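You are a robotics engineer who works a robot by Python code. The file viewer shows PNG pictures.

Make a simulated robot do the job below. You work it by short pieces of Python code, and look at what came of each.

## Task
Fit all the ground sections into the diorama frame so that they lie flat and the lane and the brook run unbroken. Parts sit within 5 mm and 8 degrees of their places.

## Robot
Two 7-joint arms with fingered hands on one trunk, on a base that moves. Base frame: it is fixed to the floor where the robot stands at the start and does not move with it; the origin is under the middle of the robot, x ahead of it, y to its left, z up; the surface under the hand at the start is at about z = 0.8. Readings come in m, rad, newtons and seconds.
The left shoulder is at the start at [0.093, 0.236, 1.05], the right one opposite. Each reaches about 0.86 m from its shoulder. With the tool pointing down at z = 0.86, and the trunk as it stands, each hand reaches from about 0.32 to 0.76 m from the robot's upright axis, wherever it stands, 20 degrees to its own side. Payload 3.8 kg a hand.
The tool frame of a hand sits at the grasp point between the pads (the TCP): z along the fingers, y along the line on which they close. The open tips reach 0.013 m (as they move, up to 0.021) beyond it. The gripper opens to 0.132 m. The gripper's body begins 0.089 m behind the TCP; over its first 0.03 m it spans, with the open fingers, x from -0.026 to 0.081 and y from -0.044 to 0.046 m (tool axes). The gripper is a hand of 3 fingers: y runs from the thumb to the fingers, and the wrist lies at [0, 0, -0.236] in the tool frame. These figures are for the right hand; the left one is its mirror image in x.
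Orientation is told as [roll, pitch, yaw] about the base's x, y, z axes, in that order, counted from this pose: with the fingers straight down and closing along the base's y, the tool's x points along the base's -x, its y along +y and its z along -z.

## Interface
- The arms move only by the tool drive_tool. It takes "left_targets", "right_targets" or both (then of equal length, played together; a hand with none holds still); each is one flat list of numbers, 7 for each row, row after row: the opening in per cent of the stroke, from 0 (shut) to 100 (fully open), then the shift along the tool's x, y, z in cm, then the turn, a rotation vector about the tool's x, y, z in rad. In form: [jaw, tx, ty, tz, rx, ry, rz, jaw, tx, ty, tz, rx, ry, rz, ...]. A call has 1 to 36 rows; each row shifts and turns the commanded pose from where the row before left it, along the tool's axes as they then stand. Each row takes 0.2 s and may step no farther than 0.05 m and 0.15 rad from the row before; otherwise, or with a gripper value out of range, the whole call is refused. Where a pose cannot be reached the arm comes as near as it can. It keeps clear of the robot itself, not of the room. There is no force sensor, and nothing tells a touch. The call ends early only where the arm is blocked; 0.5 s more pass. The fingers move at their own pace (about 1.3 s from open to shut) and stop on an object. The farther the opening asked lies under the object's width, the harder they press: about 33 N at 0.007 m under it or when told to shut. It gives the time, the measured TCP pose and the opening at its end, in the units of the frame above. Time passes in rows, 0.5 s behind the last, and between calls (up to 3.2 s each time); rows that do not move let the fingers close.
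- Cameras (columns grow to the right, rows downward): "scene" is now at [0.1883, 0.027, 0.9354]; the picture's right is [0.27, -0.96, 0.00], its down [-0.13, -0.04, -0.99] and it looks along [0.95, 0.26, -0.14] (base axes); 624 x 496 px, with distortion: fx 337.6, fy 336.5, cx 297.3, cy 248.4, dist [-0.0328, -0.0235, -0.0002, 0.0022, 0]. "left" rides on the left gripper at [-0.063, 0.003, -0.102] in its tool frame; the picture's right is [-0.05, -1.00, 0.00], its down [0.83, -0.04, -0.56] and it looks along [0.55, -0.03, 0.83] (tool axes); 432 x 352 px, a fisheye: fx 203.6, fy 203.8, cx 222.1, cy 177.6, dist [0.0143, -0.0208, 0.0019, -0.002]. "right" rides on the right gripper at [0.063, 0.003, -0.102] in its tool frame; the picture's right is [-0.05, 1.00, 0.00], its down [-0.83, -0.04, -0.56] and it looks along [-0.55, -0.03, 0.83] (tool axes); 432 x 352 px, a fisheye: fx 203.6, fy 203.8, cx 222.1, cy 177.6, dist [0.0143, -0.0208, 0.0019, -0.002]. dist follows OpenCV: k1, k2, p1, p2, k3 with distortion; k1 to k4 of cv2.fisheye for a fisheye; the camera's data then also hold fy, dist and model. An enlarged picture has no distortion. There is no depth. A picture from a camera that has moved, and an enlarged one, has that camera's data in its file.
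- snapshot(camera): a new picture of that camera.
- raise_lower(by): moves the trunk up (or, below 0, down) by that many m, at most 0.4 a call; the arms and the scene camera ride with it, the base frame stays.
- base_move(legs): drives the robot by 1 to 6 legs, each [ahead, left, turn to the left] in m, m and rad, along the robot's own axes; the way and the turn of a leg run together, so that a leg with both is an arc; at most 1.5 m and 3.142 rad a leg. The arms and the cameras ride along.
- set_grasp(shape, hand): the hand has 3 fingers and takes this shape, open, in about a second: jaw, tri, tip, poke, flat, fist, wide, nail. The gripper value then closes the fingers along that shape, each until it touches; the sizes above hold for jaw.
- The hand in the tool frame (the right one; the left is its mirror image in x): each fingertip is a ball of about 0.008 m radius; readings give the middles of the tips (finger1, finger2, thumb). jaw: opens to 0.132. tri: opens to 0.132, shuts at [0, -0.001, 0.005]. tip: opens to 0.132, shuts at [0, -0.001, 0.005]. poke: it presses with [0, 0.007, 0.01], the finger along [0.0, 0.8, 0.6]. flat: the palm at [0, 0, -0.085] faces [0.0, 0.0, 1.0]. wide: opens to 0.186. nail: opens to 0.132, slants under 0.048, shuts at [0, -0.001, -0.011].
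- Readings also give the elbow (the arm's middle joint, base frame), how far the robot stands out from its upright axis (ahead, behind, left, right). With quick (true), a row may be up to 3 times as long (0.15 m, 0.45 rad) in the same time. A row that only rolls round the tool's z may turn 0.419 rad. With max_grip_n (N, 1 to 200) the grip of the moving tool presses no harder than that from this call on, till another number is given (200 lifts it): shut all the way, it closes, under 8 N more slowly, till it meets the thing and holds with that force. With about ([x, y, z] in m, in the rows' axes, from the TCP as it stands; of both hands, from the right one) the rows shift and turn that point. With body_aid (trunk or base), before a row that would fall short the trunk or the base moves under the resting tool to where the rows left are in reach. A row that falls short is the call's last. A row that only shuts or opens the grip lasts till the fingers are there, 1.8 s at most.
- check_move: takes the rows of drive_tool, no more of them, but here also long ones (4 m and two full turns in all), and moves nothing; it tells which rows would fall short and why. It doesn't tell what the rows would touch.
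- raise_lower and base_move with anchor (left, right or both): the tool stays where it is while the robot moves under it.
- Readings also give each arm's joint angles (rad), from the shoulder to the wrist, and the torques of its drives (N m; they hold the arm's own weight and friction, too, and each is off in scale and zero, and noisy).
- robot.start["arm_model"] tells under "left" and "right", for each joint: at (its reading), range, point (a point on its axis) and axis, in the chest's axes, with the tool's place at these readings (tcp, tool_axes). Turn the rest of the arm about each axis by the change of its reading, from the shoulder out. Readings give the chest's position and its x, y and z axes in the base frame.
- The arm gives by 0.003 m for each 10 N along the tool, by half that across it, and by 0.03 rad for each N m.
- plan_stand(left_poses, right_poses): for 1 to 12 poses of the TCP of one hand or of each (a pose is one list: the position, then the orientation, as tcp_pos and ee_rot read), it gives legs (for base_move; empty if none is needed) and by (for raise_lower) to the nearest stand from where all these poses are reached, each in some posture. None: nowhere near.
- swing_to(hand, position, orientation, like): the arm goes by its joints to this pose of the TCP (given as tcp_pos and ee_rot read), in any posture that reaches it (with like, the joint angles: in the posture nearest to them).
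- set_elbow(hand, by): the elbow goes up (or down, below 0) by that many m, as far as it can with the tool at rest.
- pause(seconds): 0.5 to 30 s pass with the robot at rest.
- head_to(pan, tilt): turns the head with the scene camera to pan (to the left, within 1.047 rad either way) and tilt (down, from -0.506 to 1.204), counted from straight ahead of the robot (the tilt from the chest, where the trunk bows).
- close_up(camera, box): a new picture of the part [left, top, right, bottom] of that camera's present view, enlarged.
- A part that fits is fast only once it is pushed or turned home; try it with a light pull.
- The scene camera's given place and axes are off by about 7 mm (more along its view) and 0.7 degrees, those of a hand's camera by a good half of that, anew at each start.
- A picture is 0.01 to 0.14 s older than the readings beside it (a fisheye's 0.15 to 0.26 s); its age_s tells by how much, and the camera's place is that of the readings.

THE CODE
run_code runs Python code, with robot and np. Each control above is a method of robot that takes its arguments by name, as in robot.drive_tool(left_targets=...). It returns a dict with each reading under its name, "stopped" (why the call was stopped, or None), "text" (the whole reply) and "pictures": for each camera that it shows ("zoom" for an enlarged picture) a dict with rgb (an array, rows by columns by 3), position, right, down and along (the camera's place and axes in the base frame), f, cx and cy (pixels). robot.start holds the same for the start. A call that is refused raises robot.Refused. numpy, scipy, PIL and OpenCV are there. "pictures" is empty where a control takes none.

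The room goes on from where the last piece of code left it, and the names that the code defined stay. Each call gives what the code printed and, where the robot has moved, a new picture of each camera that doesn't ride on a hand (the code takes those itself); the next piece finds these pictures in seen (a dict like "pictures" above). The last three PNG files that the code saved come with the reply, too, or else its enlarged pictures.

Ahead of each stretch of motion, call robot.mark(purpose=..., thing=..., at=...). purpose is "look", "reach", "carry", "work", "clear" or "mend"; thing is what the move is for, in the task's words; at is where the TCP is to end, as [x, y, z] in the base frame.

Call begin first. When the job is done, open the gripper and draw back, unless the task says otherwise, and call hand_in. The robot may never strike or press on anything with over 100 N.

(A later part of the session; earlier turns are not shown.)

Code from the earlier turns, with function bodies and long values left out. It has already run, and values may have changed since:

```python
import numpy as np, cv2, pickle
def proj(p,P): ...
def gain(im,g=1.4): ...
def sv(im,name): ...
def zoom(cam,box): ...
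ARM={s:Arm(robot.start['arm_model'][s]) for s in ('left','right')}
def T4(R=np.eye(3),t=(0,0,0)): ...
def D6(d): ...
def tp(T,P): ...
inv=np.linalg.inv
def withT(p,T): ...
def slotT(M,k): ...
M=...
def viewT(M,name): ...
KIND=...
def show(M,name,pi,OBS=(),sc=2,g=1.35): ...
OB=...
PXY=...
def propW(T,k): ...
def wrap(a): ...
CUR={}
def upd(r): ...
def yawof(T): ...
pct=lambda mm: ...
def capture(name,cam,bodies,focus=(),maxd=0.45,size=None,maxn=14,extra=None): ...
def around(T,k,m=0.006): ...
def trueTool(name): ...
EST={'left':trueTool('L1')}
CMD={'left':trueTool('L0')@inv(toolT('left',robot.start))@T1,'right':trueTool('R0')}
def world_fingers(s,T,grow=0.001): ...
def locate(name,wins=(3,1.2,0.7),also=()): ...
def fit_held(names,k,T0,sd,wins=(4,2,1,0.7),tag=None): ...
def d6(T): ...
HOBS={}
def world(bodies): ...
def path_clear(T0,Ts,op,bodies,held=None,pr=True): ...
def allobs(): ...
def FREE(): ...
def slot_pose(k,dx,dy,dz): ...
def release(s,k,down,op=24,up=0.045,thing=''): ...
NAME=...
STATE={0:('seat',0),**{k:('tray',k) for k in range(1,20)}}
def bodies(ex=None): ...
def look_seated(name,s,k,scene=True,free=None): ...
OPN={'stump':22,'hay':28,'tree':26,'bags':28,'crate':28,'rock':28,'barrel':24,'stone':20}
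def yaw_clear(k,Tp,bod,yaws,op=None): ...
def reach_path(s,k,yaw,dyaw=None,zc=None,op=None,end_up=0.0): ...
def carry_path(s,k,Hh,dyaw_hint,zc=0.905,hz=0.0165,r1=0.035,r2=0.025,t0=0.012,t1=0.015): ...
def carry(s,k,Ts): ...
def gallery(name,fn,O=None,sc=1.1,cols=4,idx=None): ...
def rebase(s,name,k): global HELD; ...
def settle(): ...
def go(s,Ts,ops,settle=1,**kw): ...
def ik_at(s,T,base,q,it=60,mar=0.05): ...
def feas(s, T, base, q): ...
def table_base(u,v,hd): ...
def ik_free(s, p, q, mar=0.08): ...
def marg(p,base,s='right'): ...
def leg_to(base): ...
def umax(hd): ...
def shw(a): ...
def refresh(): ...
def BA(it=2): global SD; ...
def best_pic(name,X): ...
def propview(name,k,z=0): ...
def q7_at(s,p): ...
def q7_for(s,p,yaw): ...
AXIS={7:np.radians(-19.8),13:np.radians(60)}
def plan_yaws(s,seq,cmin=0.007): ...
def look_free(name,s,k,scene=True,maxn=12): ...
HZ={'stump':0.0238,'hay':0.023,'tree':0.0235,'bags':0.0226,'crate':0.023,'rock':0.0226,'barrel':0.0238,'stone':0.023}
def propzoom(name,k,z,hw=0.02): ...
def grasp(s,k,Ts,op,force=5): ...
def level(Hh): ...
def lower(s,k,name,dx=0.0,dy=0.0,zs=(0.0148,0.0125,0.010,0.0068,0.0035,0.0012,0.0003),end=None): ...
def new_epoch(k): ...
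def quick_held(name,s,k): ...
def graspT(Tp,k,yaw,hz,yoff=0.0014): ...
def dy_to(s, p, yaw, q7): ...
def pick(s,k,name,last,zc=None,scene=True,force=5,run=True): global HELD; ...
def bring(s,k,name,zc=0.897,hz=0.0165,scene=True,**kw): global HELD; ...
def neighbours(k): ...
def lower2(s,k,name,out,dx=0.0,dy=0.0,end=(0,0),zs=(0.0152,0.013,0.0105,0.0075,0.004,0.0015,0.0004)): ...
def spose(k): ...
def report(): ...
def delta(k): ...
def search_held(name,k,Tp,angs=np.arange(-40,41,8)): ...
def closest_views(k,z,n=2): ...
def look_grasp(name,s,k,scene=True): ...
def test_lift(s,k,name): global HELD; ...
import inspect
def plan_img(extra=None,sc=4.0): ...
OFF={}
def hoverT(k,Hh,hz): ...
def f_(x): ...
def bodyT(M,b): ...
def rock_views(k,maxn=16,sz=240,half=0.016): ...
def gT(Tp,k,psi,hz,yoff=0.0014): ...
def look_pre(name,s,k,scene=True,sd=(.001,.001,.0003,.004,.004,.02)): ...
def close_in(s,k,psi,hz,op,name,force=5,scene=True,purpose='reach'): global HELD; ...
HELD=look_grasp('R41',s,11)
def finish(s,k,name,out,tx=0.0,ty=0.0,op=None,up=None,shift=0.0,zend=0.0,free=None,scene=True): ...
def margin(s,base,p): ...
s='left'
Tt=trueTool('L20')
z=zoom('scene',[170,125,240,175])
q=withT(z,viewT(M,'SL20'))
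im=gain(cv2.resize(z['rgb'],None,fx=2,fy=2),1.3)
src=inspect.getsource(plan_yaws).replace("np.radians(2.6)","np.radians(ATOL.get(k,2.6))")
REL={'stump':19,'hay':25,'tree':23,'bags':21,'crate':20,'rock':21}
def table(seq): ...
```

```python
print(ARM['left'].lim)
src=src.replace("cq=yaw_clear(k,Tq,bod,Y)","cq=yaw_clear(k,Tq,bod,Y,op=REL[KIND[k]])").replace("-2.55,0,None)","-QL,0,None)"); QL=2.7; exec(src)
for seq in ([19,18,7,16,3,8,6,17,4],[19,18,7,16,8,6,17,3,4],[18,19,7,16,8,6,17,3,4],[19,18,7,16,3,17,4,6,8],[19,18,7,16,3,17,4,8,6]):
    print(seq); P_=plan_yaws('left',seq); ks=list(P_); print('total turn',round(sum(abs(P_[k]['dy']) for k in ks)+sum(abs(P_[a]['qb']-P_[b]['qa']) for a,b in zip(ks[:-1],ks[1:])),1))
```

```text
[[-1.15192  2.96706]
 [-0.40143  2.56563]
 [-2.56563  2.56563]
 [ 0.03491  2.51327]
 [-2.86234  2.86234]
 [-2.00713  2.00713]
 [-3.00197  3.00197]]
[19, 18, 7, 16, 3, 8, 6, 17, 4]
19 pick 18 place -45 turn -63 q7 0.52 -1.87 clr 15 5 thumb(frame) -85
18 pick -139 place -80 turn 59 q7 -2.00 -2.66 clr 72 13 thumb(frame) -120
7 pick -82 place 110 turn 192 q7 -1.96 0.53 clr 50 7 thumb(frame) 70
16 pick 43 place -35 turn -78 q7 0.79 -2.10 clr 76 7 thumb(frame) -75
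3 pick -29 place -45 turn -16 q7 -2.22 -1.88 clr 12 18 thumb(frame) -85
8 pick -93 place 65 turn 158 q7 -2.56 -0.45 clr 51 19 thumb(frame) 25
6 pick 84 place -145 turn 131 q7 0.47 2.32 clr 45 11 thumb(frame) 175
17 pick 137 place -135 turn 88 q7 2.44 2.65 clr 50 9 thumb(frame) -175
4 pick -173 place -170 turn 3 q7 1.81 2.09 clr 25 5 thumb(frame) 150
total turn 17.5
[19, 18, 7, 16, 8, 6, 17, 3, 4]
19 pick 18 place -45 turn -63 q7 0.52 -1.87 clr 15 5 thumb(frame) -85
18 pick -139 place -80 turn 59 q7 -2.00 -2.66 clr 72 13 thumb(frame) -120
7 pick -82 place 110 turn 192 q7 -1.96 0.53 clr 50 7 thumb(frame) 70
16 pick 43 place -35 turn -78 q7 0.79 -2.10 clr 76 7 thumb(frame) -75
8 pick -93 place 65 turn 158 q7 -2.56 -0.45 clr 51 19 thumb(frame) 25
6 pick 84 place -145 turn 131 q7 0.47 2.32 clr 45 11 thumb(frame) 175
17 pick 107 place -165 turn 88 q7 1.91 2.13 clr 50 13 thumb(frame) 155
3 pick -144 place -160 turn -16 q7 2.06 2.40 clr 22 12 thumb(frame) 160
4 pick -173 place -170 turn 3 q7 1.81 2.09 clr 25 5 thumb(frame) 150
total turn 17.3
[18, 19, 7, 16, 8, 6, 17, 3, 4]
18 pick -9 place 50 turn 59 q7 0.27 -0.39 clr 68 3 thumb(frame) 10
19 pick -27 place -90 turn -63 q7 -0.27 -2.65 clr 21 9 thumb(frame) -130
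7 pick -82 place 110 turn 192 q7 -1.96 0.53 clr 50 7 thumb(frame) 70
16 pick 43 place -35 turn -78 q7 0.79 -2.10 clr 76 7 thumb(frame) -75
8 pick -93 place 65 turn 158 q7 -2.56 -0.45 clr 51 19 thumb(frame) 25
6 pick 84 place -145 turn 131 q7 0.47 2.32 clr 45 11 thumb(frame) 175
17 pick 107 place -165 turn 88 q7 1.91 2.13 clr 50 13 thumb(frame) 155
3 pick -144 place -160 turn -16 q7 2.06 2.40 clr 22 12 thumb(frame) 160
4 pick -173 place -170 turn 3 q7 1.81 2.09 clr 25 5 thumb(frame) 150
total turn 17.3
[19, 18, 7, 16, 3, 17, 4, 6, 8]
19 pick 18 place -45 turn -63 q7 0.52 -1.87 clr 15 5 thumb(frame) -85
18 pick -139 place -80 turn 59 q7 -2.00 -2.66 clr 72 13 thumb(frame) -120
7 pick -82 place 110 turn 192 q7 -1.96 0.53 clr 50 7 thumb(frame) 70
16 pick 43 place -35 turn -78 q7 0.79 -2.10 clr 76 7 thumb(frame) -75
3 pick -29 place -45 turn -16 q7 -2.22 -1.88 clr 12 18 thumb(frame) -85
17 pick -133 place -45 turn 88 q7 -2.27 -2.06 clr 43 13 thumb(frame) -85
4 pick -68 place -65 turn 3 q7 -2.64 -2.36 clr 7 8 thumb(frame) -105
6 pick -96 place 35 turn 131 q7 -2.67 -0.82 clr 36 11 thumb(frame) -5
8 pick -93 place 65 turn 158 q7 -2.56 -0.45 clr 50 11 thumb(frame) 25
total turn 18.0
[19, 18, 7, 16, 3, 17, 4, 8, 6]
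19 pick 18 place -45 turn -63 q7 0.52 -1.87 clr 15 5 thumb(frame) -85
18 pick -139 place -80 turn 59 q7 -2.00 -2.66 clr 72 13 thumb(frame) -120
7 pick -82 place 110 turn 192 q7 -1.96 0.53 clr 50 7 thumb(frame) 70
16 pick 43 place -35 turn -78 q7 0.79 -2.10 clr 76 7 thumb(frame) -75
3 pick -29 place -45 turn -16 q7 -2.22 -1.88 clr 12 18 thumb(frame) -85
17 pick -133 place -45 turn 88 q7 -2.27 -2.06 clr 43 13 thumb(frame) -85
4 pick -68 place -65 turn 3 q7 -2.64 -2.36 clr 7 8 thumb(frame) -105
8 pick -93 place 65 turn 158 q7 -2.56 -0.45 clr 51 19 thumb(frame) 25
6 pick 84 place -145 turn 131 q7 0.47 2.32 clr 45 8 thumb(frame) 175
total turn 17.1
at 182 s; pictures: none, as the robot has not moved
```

```python
QL=2.75; src=src.replace("300*np.clip(cmin","700*np.clip(cmin"); exec(src)
for seq in ([19,18,16,7,3,8,6,17,4],[19,18,16,7,8,6,17,3,4],[19,18,16,7,3,4,17,6,8],[19,18,16,7,3,17,4,8,6]):
    print(seq); P_=plan_yaws('left',seq,cmin=0.009); ks=list(P_); print('total turn',round(sum(abs(P_[k]['dy']) for k in ks)+sum(abs(P_[a]['qb']-P_[b]['qa']) for a,b in zip(ks[:-1],ks[1:])),1))
```

```text
[19, 18, 16, 7, 3, 8, 6, 17, 4]
19 pick -27 place -90 turn -63 q7 -0.27 -2.65 clr 21 9 thumb(frame) -130
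18 pick -144 place -85 turn 59 q7 -2.09 -2.74 clr 75 13 thumb(frame) -125
16 pick -102 place -180 turn 282 q7 -1.74 1.65 clr 82 11 thumb(frame) 140
7 pick 98 place -70 turn -168 q7 1.18 -2.62 clr 50 13 thumb(frame) -110
3 pick -59 place -75 turn -16 q7 -2.74 -2.40 clr 10 22 thumb(frame) -115
8 pick -93 place 65 turn 158 q7 -2.56 -0.45 clr 51 19 thumb(frame) 25
6 pick 84 place -145 turn 131 q7 0.47 2.32 clr 45 11 thumb(frame) 175
17 pick 137 place -135 turn 88 q7 2.44 2.65 clr 50 9 thumb(frame) -175
4 pick -173 place -170 turn 3 q7 1.81 2.09 clr 25 5 thumb(frame) 150
total turn 21.1
[19, 18, 16, 7, 8, 6, 17, 3, 4]
19 pick -27 place -90 turn -63 q7 -0.27 -2.65 clr 21 9 thumb(frame) -130
18 pick -144 place -85 turn 59 q7 -2.09 -2.74 clr 75 13 thumb(frame) -125
16 pick -102 place -180 turn 282 q7 -1.74 1.65 clr 82 11 thumb(frame) 140
7 pick 98 place -70 turn -168 q7 1.18 -2.62 clr 50 13 thumb(frame) -110
8 pick -93 place 65 turn 158 q7 -2.56 -0.45 clr 51 19 thumb(frame) 25
6 pick 84 place -145 turn 131 q7 0.47 2.32 clr 45 11 thumb(frame) 175
17 pick 107 place -165 turn 88 q7 1.91 2.13 clr 50 13 thumb(frame) 155
3 pick -144 place -160 turn -16 q7 2.06 2.40 clr 22 12 thumb(frame) 160
4 pick -173 place -170 turn 3 q7 1.81 2.09 clr 25 5 thumb(frame) 150
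total turn 21.0
[19, 18, 16, 7, 3, 4, 17, 6, 8]
19 pick -27 place -90 turn -63 q7 -0.27 -2.65 clr 21 9 thumb(frame) -130
18 pick -144 place -85 turn 59 q7 -2.09 -2.74 clr 75 13 thumb(frame) -125
16 pick -102 place -180 turn 282 q7 -1.74 1.65 clr 82 11 thumb(frame) 140
7 pick 98 place -70 turn -168 q7 1.18 -2.62 clr 50 13 thumb(frame) -110
3 pick -24 place -40 turn -16 q7 -2.13 -1.79 clr 13 18 thumb(frame) -80
4 pick -18 place -15 turn 3 q7 -1.77 -1.48 clr 10 10 thumb(frame) -55
17 pick -113 place -25 turn 88 q7 -1.92 -1.71 clr 47 11 thumb(frame) -65
6 pick -96 place 35 turn 131 q7 -2.67 -0.82 clr 36 11 thumb(frame) -5
8 pick -93 place 65 turn 158 q7 -2.56 -0.45 clr 50 11 thumb(frame) 25
total turn 22.6
[19, 18, 16, 7, 3, 17, 4, 8, 6]
19 pick -27 place -90 turn -63 q7 -0.27 -2.65 clr 21 9 thumb(frame) -130
18 pick -144 place -85 turn 59 q7 -2.09 -2.74 clr 75 13 thumb(frame) -125
16 pick -102 place -180 turn 282 q7 -1.74 1.65 clr 82 11 thumb(frame) 140
7 pick 98 place -70 turn -168 q7 1.18 -2.62 clr 50 13 thumb(frame) -110
3 pick -54 place -70 turn -16 q7 -2.65 -2.31 clr 10 21 thumb(frame) -110
17 pick -138 place -50 turn 88 q7 -2.36 -2.14 clr 42 11 thumb(frame) -90
4 pick -68 place -65 turn 3 q7 -2.64 -2.36 clr 7 8 thumb(frame) -105
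8 pick -93 place 65 turn 158 q7 -2.56 -0.45 clr 51 19 thumb(frame) 25
6 pick 84 place -145 turn 131 q7 0.47 2.32 clr 45 8 thumb(frame) 175
total turn 20.6
at 182 s; pictures: none, as the robot has not moved
```

```python
def mkplan(k,place,qb_hint,s='left'):
    Tp=bodyT(M,STATE[k]); Tq=slotT(M,k); de=wrap(M['frame'][2]-np.arctan2(Tp[1,0],Tp[0,0])); Y=np.radians(place); sg=-1 if s=='right' else 1
    qa,ya,_=q7_at(s,propW(Tp,k)+[0,0,0.021]); qb,yb,_=q7_at(s,propW(Tq,k)+[0,0,0.021])
    a=wrap(qa[6]+sg*(Y-de-ya)); b=wrap(qb[6]+sg*(Y-yb)); dyc=(yb+sg*(b-qb[6]))-(ya+sg*(a-qa[6]))
    print(k,'pick %.0f place %.0f turn %.0f q7 %.2f %.2f'%(np.degrees(wrap(Y-de)),place,np.degrees(dyc),a,b)); return dict(pick=wrap(Y-de),place=Y,qa=a,qb=b,dy=dyc)
PLAN={k:mkplan(k,y_,0) for k,y_ in ((19,-92),(18,-83),(7,110.6),(16,-18),(8,62),(6,-145.6),(17,-165),(3,-160))}
pick('left',19,'L21','L20',zc=0.92,scene=False,run=False)
```

```text
19 pick -29 place -92 turn -63 q7 -0.30 -2.69
18 pick -142 place -83 turn 59 q7 -2.05 -2.71
7 pick -81 place 111 turn 192 q7 -1.95 0.54
16 pick 60 place -18 turn -78 q7 1.09 -1.81
8 pick -96 place 62 turn 158 q7 -2.62 -0.50
6 pick 84 place -146 turn 131 q7 0.46 2.31
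17 pick 107 place -165 turn 88 q7 1.91 2.13
3 pick -144 place -160 turn -16 q7 2.06 2.40
 clr f 127 115 104 100 100 105 114 89 74 70 68 74 75 71 63 37 26 21
turn -98 rows 18
not run 0.021483212807470023
at 182 s; pictures: none, as the robot has not moved
```

```python
pick('left',19,'L21','L20',zc=0.92,scene=False)
```

```text
clr f 127 115 104 100 100 105 114 89 74 70 68 74 75 71 63 37 26 21
turn -98 rows 18
left rows 20 t 187.5 err mm [1.5 0.  0.6] mrad [-2.  3. -1.] open 6.3 q [2.05, 0.42, -1.25, 1.49, -1.58, 1.63, -0.33]
L21 n 28 med 0.78 out 0 dv [-0.  -1.2 -0.   1.8  0.1  0.4] sd [0.08 0.07 0.12 0.58 0.49 0.28]
true-cmd [2.3  1.18 0.89] true-est [-1.43  2.15 -0.89  1.41  2.06  0.98]
search (85, -8)
held 19 [('L21', 0, 7, 0.4), ('L21', 1, 33, 0.1), ('L21', 2, 31, 0.8), ('L21', 4, 7, 0.6), ('L21', 5, 6, 0.5)]
  d [ 0.06 -0.04  0.27  0.36 -5.53  0.41] sd [ 0.14  0.08  0.52  4.72 11.21  2.2 ]
moved on the tray [  1.6   1.5   0.6  13.1 -15.6  11.2] prop in tool [ 1.2  1.5 23.8] tilt in tool [  5. -22.] tips [[-0.0127, 0.0083, 0.0047], [0.0121, 0.0129, 0.0043], [0.0004, -0.0111, 0.004]]
at 188 s; pictures: scene, a.png
```

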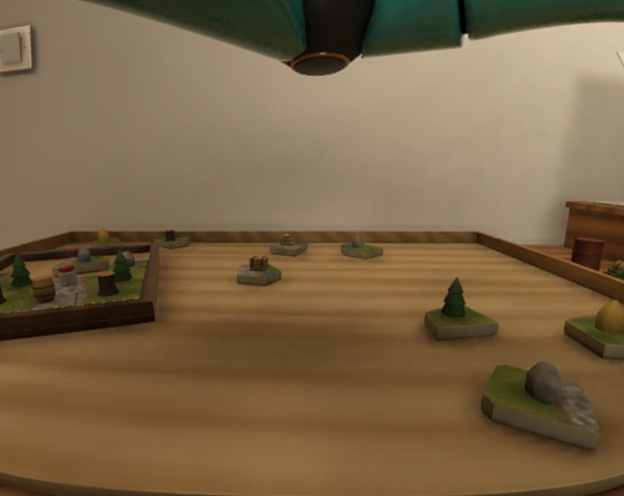

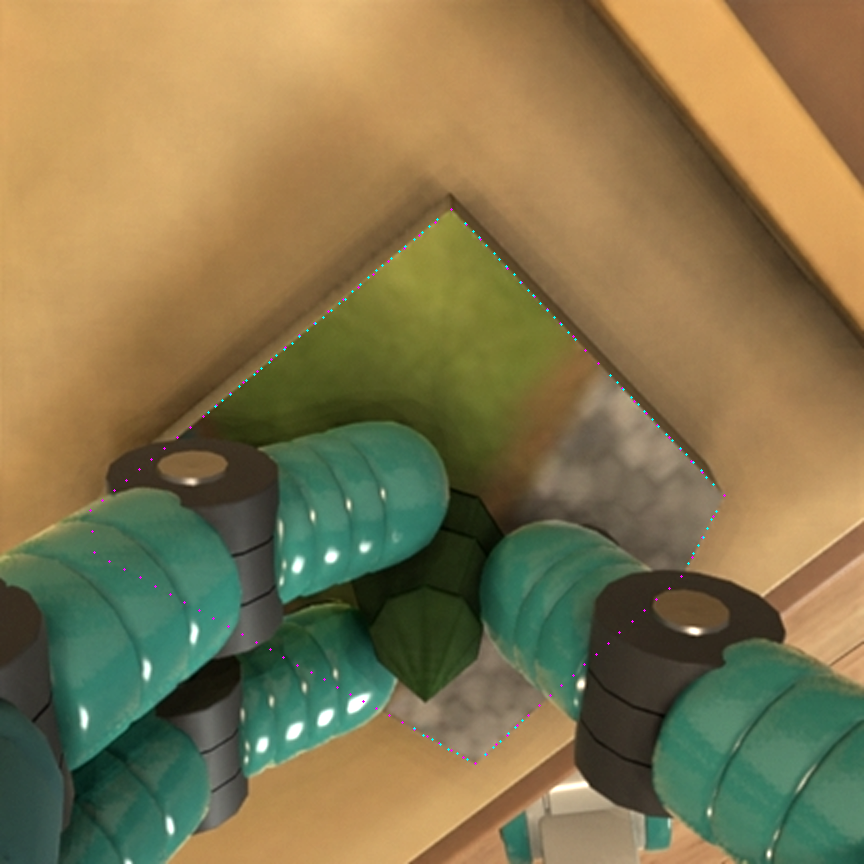

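```python
def test_lift(s,k,name,scene=True):
    global HELD
    T0=EST[s]; Ts=[T4(t=(0,0,z_))@T0 for z_ in (0.005,0.013,0.02)]
    robot.mark(purpose='carry',thing=NAME[k],at=[float(x) for x in hoverT(k,HELD,0.0165)[:3,3]])
    go(s,Ts,0); Tt=EST[s]; capture(name,s,bodies(k),focus=[around(Tt@HELD,k,0.008)],extra=world_fingers(s,Tt),maxn=6,maxd=0.6); locate(name,wins=(2,1,0.7)); Tt=trueTool(name); EST[s]=Tt
    Th=fit_held([name],k,Tt@HELD,[.003,.003,.002,.05,.05,.1]); ims=[show(M,name,0,HOBS[name],2)]
    if scene:
        capture('S'+name,'scene',bodies(k),focus=[around(Tt@HELD,k,0.009)],maxd=0.9,maxn=6,extra=world_fingers(s,Tt)); locate('S'+name,wins=(2,1,0.7))
        Th=fit_held([name,'S'+name],k,Th,[.002,.002,.002,.04,.04,.05],wins=(3,1.5,0.7)); ims=[show(M,name,0,HOBS[name],2),show(M,'S'+name,0,HOBS[name],1.74)[:864]]
    print('slip',(d6(inv(HELD)@inv(Tt)@Th)*1000).round(1),CUR[s+'_fingertips']); HELD=inv(Tt)@Th; print('prop in tool',(tp(HELD,[*PXY[k],0])*1000).round(1))
    sv(np.hstack(ims),'a.png')
OFF[19]=(-0.0005,0.0004)
test_lift('left',19,'L22',scene=False)
```

```text
left rows 3 t 188.6 err mm [-0.  -2.   0.9] mrad [-1.  1. -0.] open 6.2 q [2.08, 0.43, -1.23, 1.48, -1.55, 1.65, -0.33]
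L22 n 32 med 0.81 out 0 dv [-0.8 -1.9 -0.6 -0.5 -0.4 -1.7] sd [0.08 0.08 0.13 0.6  0.47 0.28]
held 19 [('L22', 0, 6, 0.2), ('L22', 1, 27, 0.2), ('L22', 2, 31, 0.2), ('L22', 4, 8, 0.8), ('L22', 5, 5, 0.3)]
  d [ -0.04  -0.07   0.19 -22.86  12.88  13.26] sd [ 0.16  0.08  0.58  4.8  12.86  2.02]
slip [ -0.   -0.1   0.2 -22.9  12.9  13.3] [[-0.0127, 0.0083, 0.0047], [0.0121, 0.0129, 0.0043], [0.0004, -0.0111, 0.004]]
prop in tool [ 1.1  1.4 23.6]
at 189 s; pictures: scene, a.png
```

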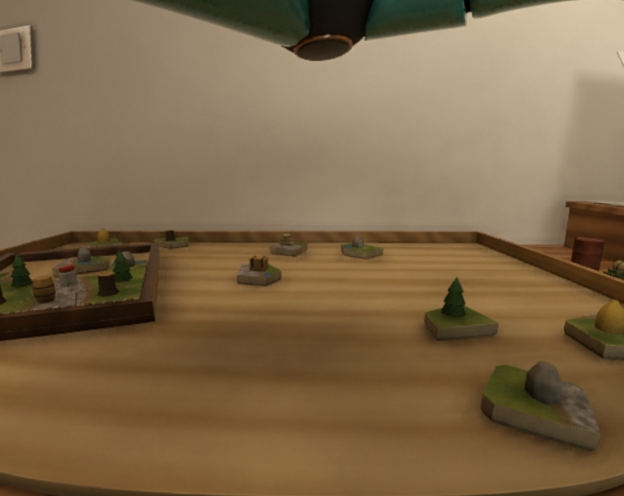

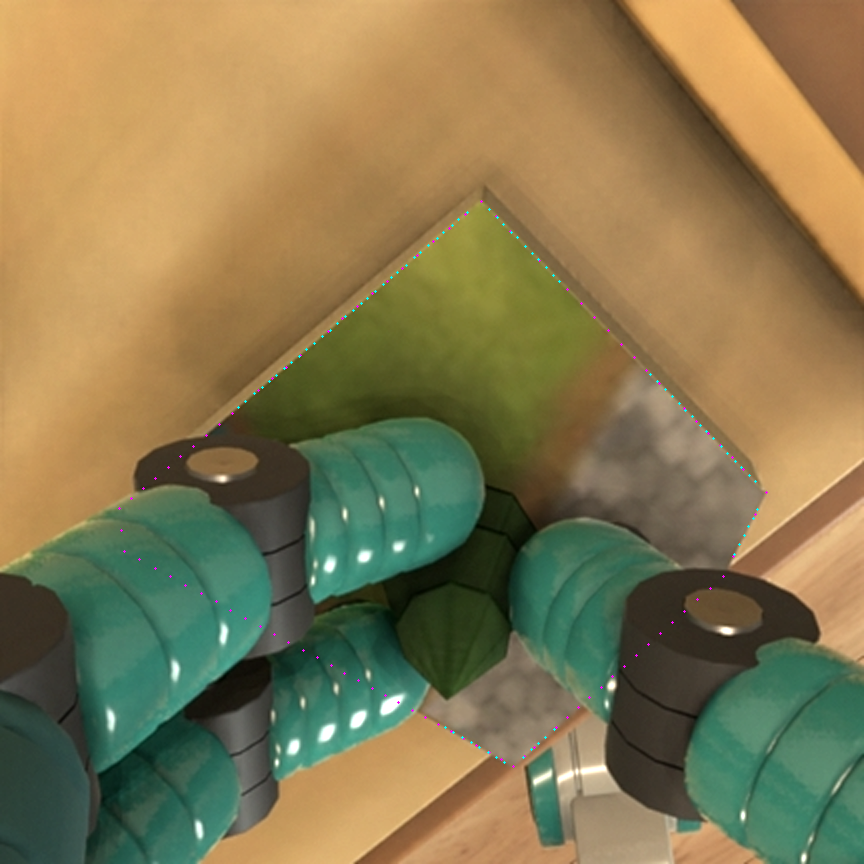

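```python
bring('left',19,'L23',zc=0.907,t0=0.002)
```

```text
turn -64 rows 18
 clr f 38 50 67 63 67 54 51 59 50 50 82 67 39 32 36 43 29 22
 clr h 16 25 45 42 41 29 30 33 50 50 55 40 15 15 15 22 13 5(slab5)
left rows 18 t 193.2 err mm [-3.1 -0.  -1.5] mrad [ 1. -2.  2.] open 5.3 q [1.45, 2.26, -1.16, 2.14, -1.22, 1.23, -2.66]
L23 n 60 med 0.71 out 3 dv [-2.2 -0.4  0.5  0.2 -2.8  1. ] sd [0.04 0.06 0.01 0.25 0.17 0.17]
true-cmd [ 1.57  0.37 -1.1 ] true-est [-0.43 -1.93  1.9  -3.19 -0.78 -1.  ]
held 19 [('L23', 0, 4, 2.2), ('L23', 1, 28, 1.2), ('L23', 2, 31, 3.9), ('L23', 4, 3, 0.8), ('L23', 5, 7, 4.1)]
  d [  0.87  -1.04   3.64 -74.19   9.85 -14.62] sd [ 0.18  0.09  0.57  6.07 13.25  2.73]
SL23 n 61 med 0.60 out 0 dv [ 0.7  0.3 -0.4 -0.1  0.4 -0.1] sd [0.08 0.03 0.03 0.09 0.18 0.06]
held 19 [('L23', 1, 29, 1.8), ('L23', 2, 31, 1.1), ('L23', 4, 3, 1.8), ('L23', 5, 7, 0.5), ('SL23', 0, 5, 0.4), ('SL23', 1, 37, 0.5), ('SL23', 2, 19, 0.5), ('SL23', 3, 3, 2.6), ('SL23', 4, 25, 0.2), ('SL23', 5, 12, 0.6)]
  d [-3.500e-01  7.000e-02 -1.760e+00 -9.950e+00  8.002e+01 -5.870e+00] sd [0.04 0.06 0.04 1.52 1.55 2.02]
held vs slot [-1.83 -1.16 12.84 -8.22 77.24 -4.86]  slip [-0.4  0.1 -1.8 -9.9 80.  -5.9]
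at 194 s; pictures: scene, a.png
```

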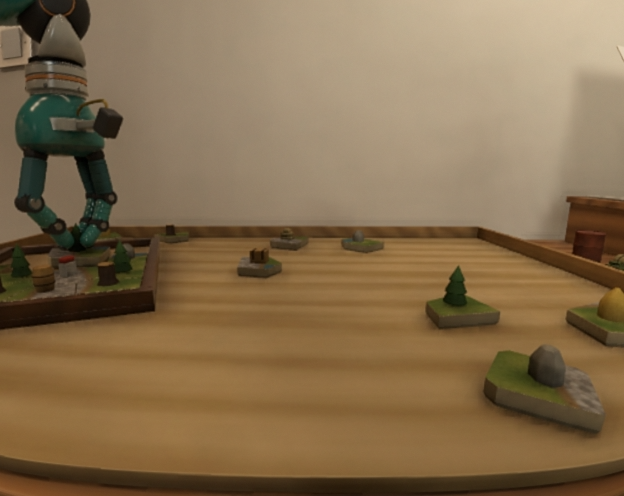

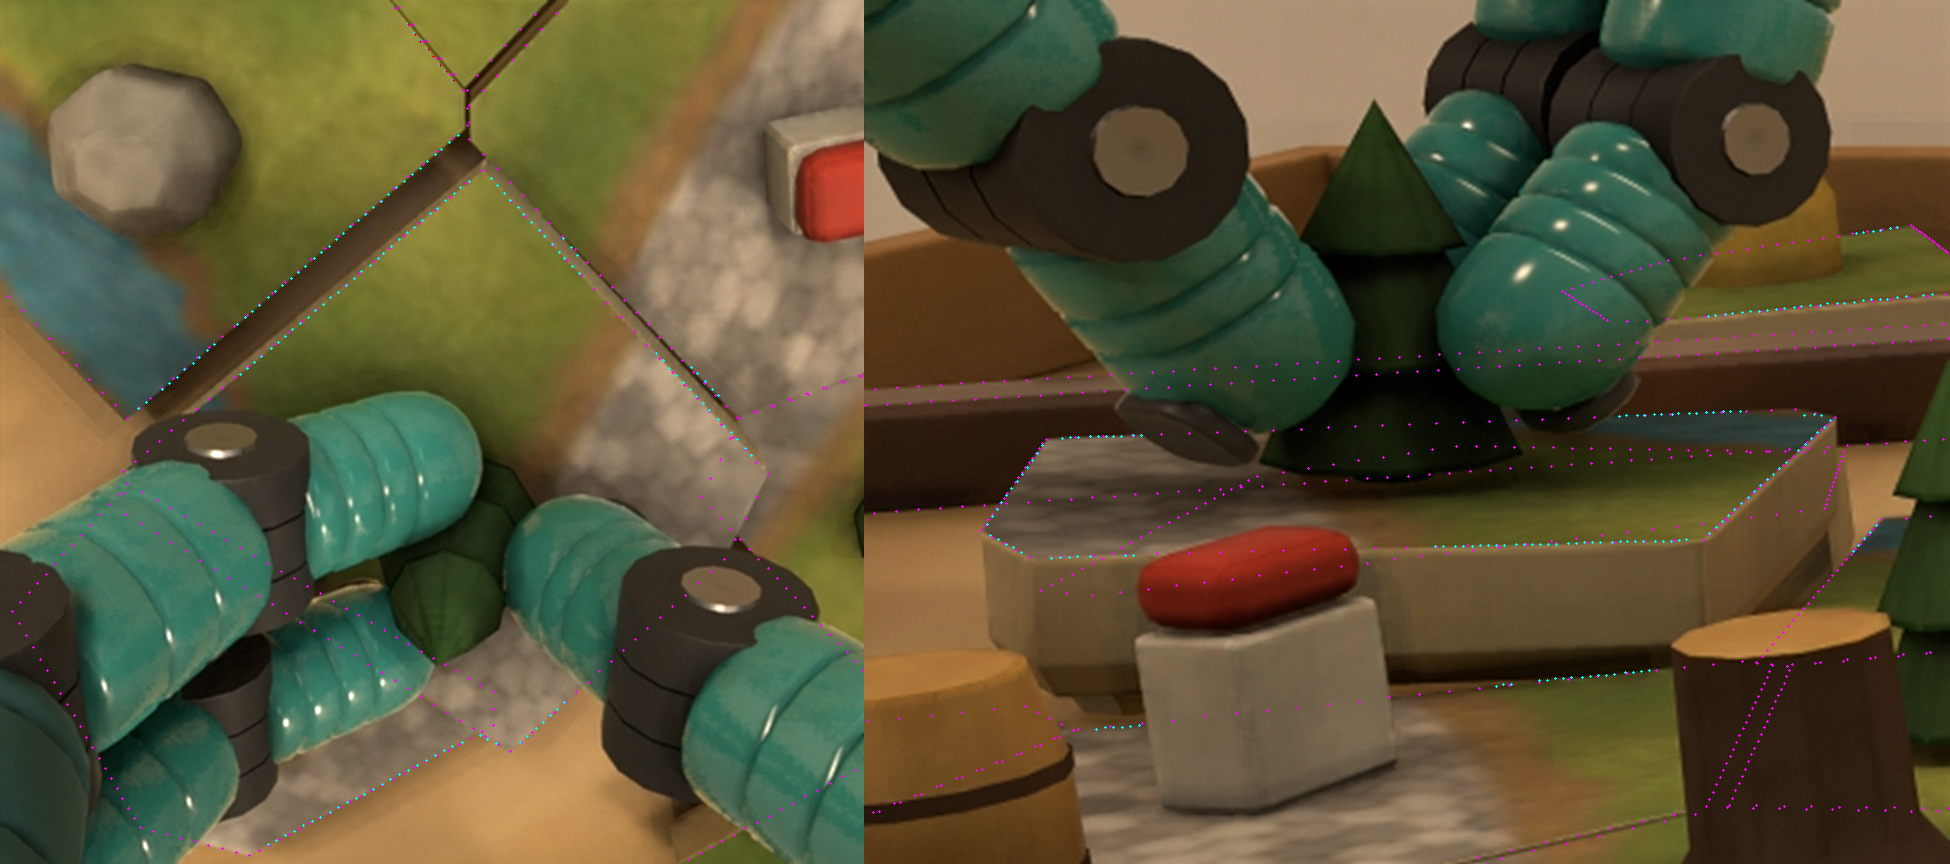

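```python
def lower3(s,k,name,out,dx=0.0,dy=0.0,end=None,zs=(0.0150,0.0135,0.012,0.0098,0.007,0.004,0.0018,0.0006)):
    rebase(s,name,k); end=(dx,dy) if end is None else end
    Ts=[slot_pose(k,*(np.array([dx,dy])+(np.array(end)-[dx,dy])*np.clip((0.009-z_)/0.008,0,1)),z_) for z_ in zs]
    # share the first correction between two rows, turning about the section itself
    Th0=EST[s]@HELD; d=d6(inv(Th0)@Ts[0]@HELD); Ts=[Th0@D6(d*0.55)@inv(HELD)]+Ts if np.linalg.norm(d[3:])>0.035 else Ts
    robot.mark(purpose='carry',thing=NAME[k],at=[float(x) for x in Ts[-1][:3,3]]); go(s,Ts,0)
    for j in neighbours(k): new_epoch(j)
    quick_held(out,s,k)
lower3('left',19,'L23','L24',dx=-0.0006,dy=0.0003,zs=(0.0136,0.013,0.0118,0.0098,0.007,0.004,0.0018,0.0007))
```

```text
held vs slot [-1.83 -1.16 12.84 -8.22 77.24 -4.86]
left rows 9 t 195.7 err mm [-0.8 -0.5  2.2] mrad [-0. 10.  3.] open 5.3 q [1.49, 2.29, -1.27, 2.16, -1.22, 1.11, -2.7]
L24 n 26 med 0.50 out 0 dv [-1.7 -0.9  0.4  0.9 -2.1  2.1] sd [0.08 0.09 0.02 0.37 0.31 0.22]
true-est [-0.3   0.12 -0.89  7.67 -3.56 -0.01]
held 19 [('L24', 1, 35, 0.6), ('L24', 2, 29, 0.9), ('L24', 5, 7, 0.1)]
  d [ 0.12 -0.03 -0.02  1.81  3.58 -0.66] sd [ 0.07  0.09  0.34 11.59  7.85  2.85]
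held vs slot [-0.32 -0.07  1.57 -6.19  6.28 -1.21]  slip [ 0.1 -0.  -0.   1.8  3.6 -0.7]
at 196 s; pictures: scene, a.png
```

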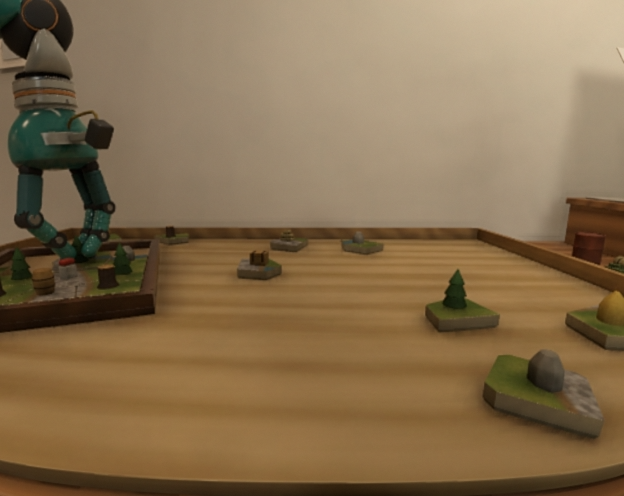

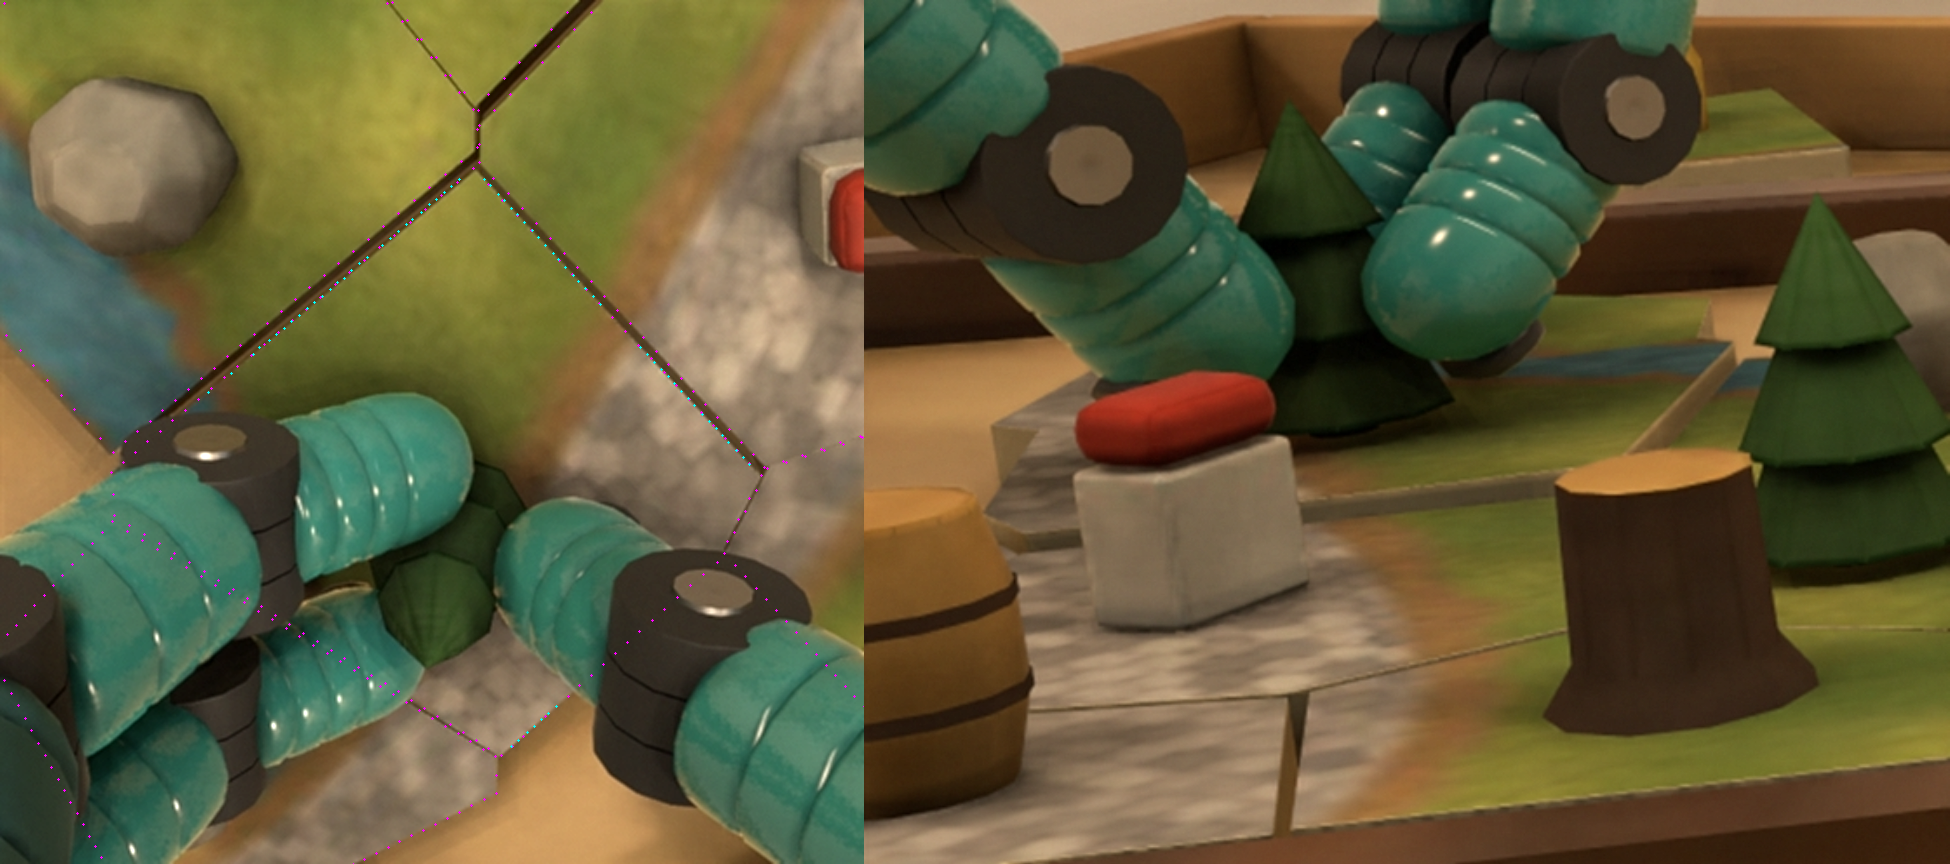

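```python
finish('left',19,'L24','L25',tx=0.0,ty=-0.0001,op=23,zend=0.0)
```

```text
now [-0.36 -0.06  1.58 -8.    2.7  -1.19] move [ 0.2  -0.31 -1.58]
left rows 7 t 198.8 err mm [-0.4 -2.2  0.4] mrad [ 2. -0.  1.] open 22.0 q [1.53, 2.33, -1.15, 2.13, -1.13, 1.26, -2.73]
L25 66 dv [-2.8  0.5  0.4 -0.7 -2.3 -0.9] true-cmd [ 1.89 -0.38 -0.46] true-est [-0.65 -0.04  0.3  -1.16  0.06  0.87]
s_19 [ -0.31   0.07 -12.2 ] sd [0.04 0.05 1.95]
s2_5_1 [-0.14 -0.5  -1.41] sd [0.05 0.03 2.39]
s2_11_1 [-0.45  0.72  4.54] sd [0.09 0.09 4.39]
s2_13_4 [-0.64  0.03  1.75] sd [0.04 0.04 2.73]
s2_15_1 [ 0.12 -0.98 -5.79] sd [0.03 0.06 1.8 ]
out [('L25', (('seat2', 15, 1), 3), -1.7), ('SL25', (('seat', 19), 3), -3.3)]
obs 6594 med 0.41 out 36
seated {1: [-0.6, -0.1, 0.8], 2: [0.3, 1.1, 18.5], 5: [-0.1, -0.5, -1.6], 9: [-0.0, -0.5, 0.0], 10: [0.0, -0.1, 0.7], 11: [-0.4, 0.7, 4.5], 12: [0.6, 0.1, -3.1], 13: [-0.6, 0.0, 1.5], 14: [0.2, -0.1, -8.4], 15: [0.1, -1.0, -6.1], 19: [-0.3, 0.1, -12.4]}
at 199 s; pictures: scene, a.png
```

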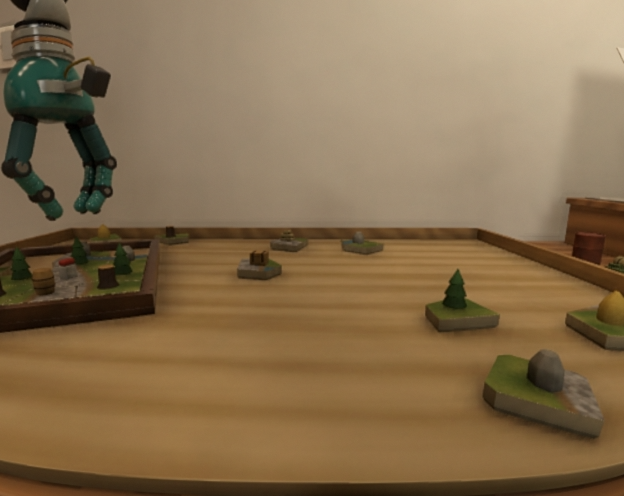

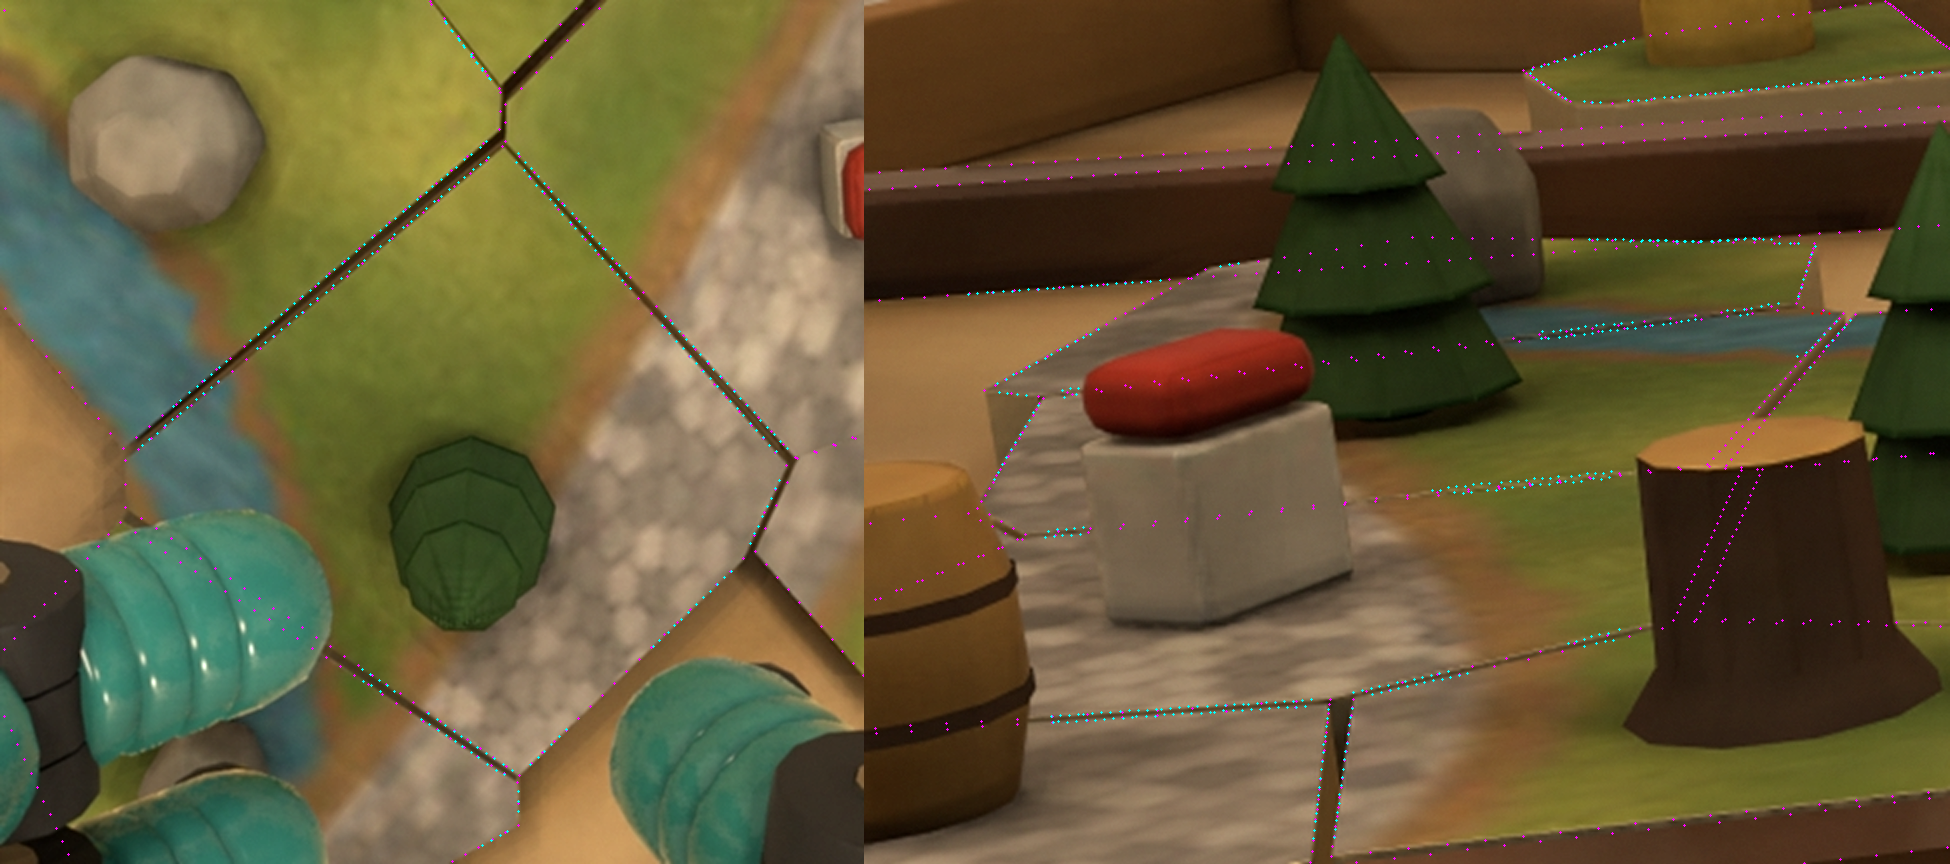

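```python
def approach(s,k,name,last,zc=0.90,scene=True,up=0.010):
    EST[s]=trueTool(last); p=propW(bodyT(M,STATE[k]),k)+[0,0,0.022]; dy=dy_to(s,p,PLAN[k]['pick'],PLAN[k]['qa'])
    Ts,op=reach_path(s,k,PLAN[k]['pick'],dyaw=dy,zc=zc,end_up=up); print('turn %.0f rows %d'%(np.degrees(dy),len(Ts)))
    res=path_clear(EST[s],Ts,op/1000,bodies(k),pr=False); m=min(x['f'][0] for x in res)
    if m<0.008: print('not run',m); return
    robot.mark(purpose='reach',thing=NAME[k],at=[float(x) for x in Ts[-1][:3,3]-[0,0,up]]); go(s,Ts,pct(op)); look_pre(name,s,k,scene=scene)
def close_in(s,k,hz,name,force=5,scene=True,purpose='reach',bias=(0,0,0)):
    global HELD
    Tp=bodyT(M,STATE[k]); psi=PLAN[k]['pick']-np.arctan2(Tp[1,0],Tp[0,0]); op=OPN[KIND[k]]+2
    T0=EST[s]; Tg=T4(t=bias)@gT(Tp,k,psi,hz); d=d6(inv(T0)@Tg); Ts=[T0@D6(d*np.array([a,a,b,a,a,a])) for a,b in ((0.7,0.4),(1,0.8))]+[Tg]; Tn=T4(t=(0,0,-0.00005))@Tg
    robot.mark(purpose=purpose,thing=NAME[k],at=[float(x) for x in Tg[:3,3]])
    t0=CUR['time_s']; r=go(s,Ts+[Tn,Tn],[pct(op)]*(len(Ts)+1)+[0],settle=0,max_grip_n=force)
    if r['time_s']-t0<2.0: upd(robot.pause(seconds=0.7))
    HELD=look_grasp(name,s,k,scene=scene)
approach('left',18,'L26','L25',zc=0.905)
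```

```text
clr f 29 32 33 33 49 64 50 50 50 73 74 79 70 66
turn -49 rows 14
left rows 14 t 202.5 err mm [ 0.5 -2.4 -0.1] mrad [ 2. -5.  3.] open 29.4 q [1.96, 0.83, -1.16, 2.13, -1.51, 1.66, -2.05]
L26 n 25 med 0.65 out 0 dv [-1.7  0.4  0.1  0.4 -1.8  0.4] sd [0.07 0.11 0.07 0.56 0.4  0.23]
true-cmd [ 1.77 -2.07  1.07] true-est [ 0.15  2.15  0.61 -0.2   2.78 -0.7 ]
SL26 n 71 med 0.52 out 1 dv [ 0.2  0.2 -1.  -0.2 -0.  -0.2] sd [0.07 0.03 0.04 0.09 0.17 0.06]
prop in tool [-0.2 -0.8 31.2] tilt [3. 0.]
at 203 s; pictures: scene, a.png
```

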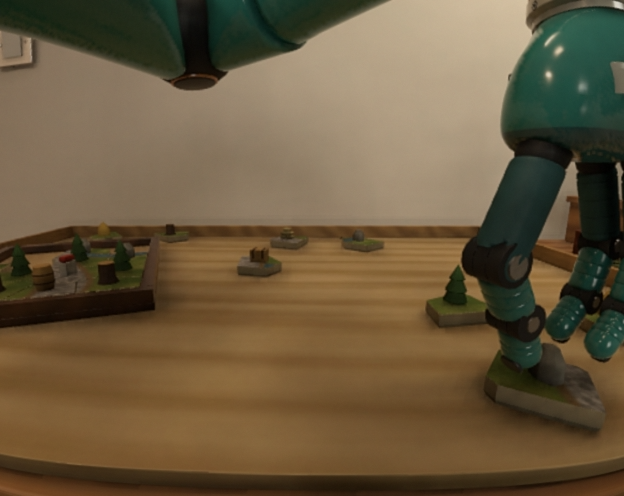

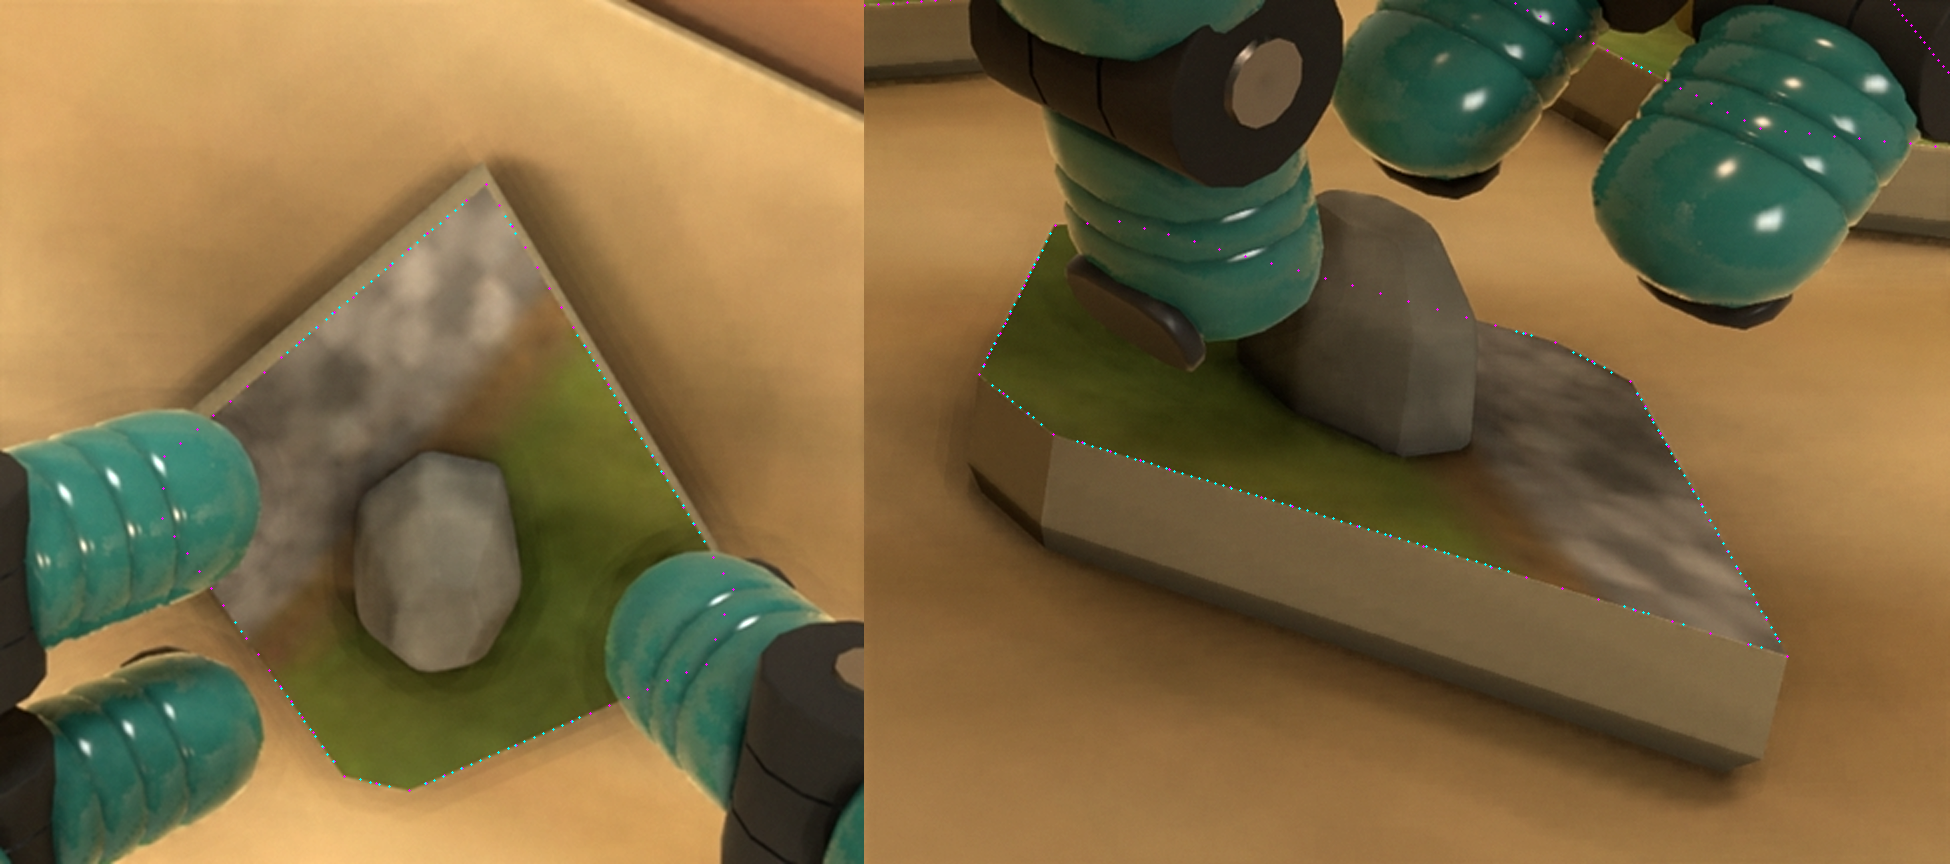

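```python
close_in('left',18,0.0213,'L27')
```

```text
left rows 5 t 205.5 err mm [-0.8  0.1  1.1] mrad [ 2. -5.  3.] open 4.5 q [1.94, 0.83, -1.18, 2.14, -1.53, 1.65, -2.05]
L27 n 24 med 0.69 out 0 dv [-1.8  0.6  1.7 -1.4 -1.   0.1] sd [0.08 0.12 0.07 0.6  0.36 0.3 ]
true-cmd [ 2.91 -2.26  1.27] true-est [ 0.81  0.85 -0.2   0.03  3.55 -2.05]
SL27 n 65 med 0.60 out 1 dv [ 0.3  0.2 -1.  -0.2 -0.2 -0.2] sd [0.09 0.04 0.06 0.1  0.2  0.07]
search (71, 16)
held 18 [('L27', 1, 30, 0.2), ('L27', 2, 24, 0.9), ('L27', 6, 13, 0.9), ('SL27', 0, 8, 0.4), ('SL27', 1, 63, 0.6), ('SL27', 2, 23, 0.8), ('SL27', 6, 17, 2.6)]
  d [-0.11  0.02 -0.2  -5.51  6.08  0.82] sd [0.03 0.04 0.06 3.57 1.54 2.26]
moved on the tray [  1.7   2.9   0.  -10.2  11.8  -3.3] prop in tool [-0.7  3.9 21.4] tilt in tool [-1. 15.] tips [[-0.013, 0.012, 0.0065], [0.0122, 0.012, 0.005], [-0.0004, -0.0118, 0.0048]]
at 206 s; pictures: scene, a.png
```

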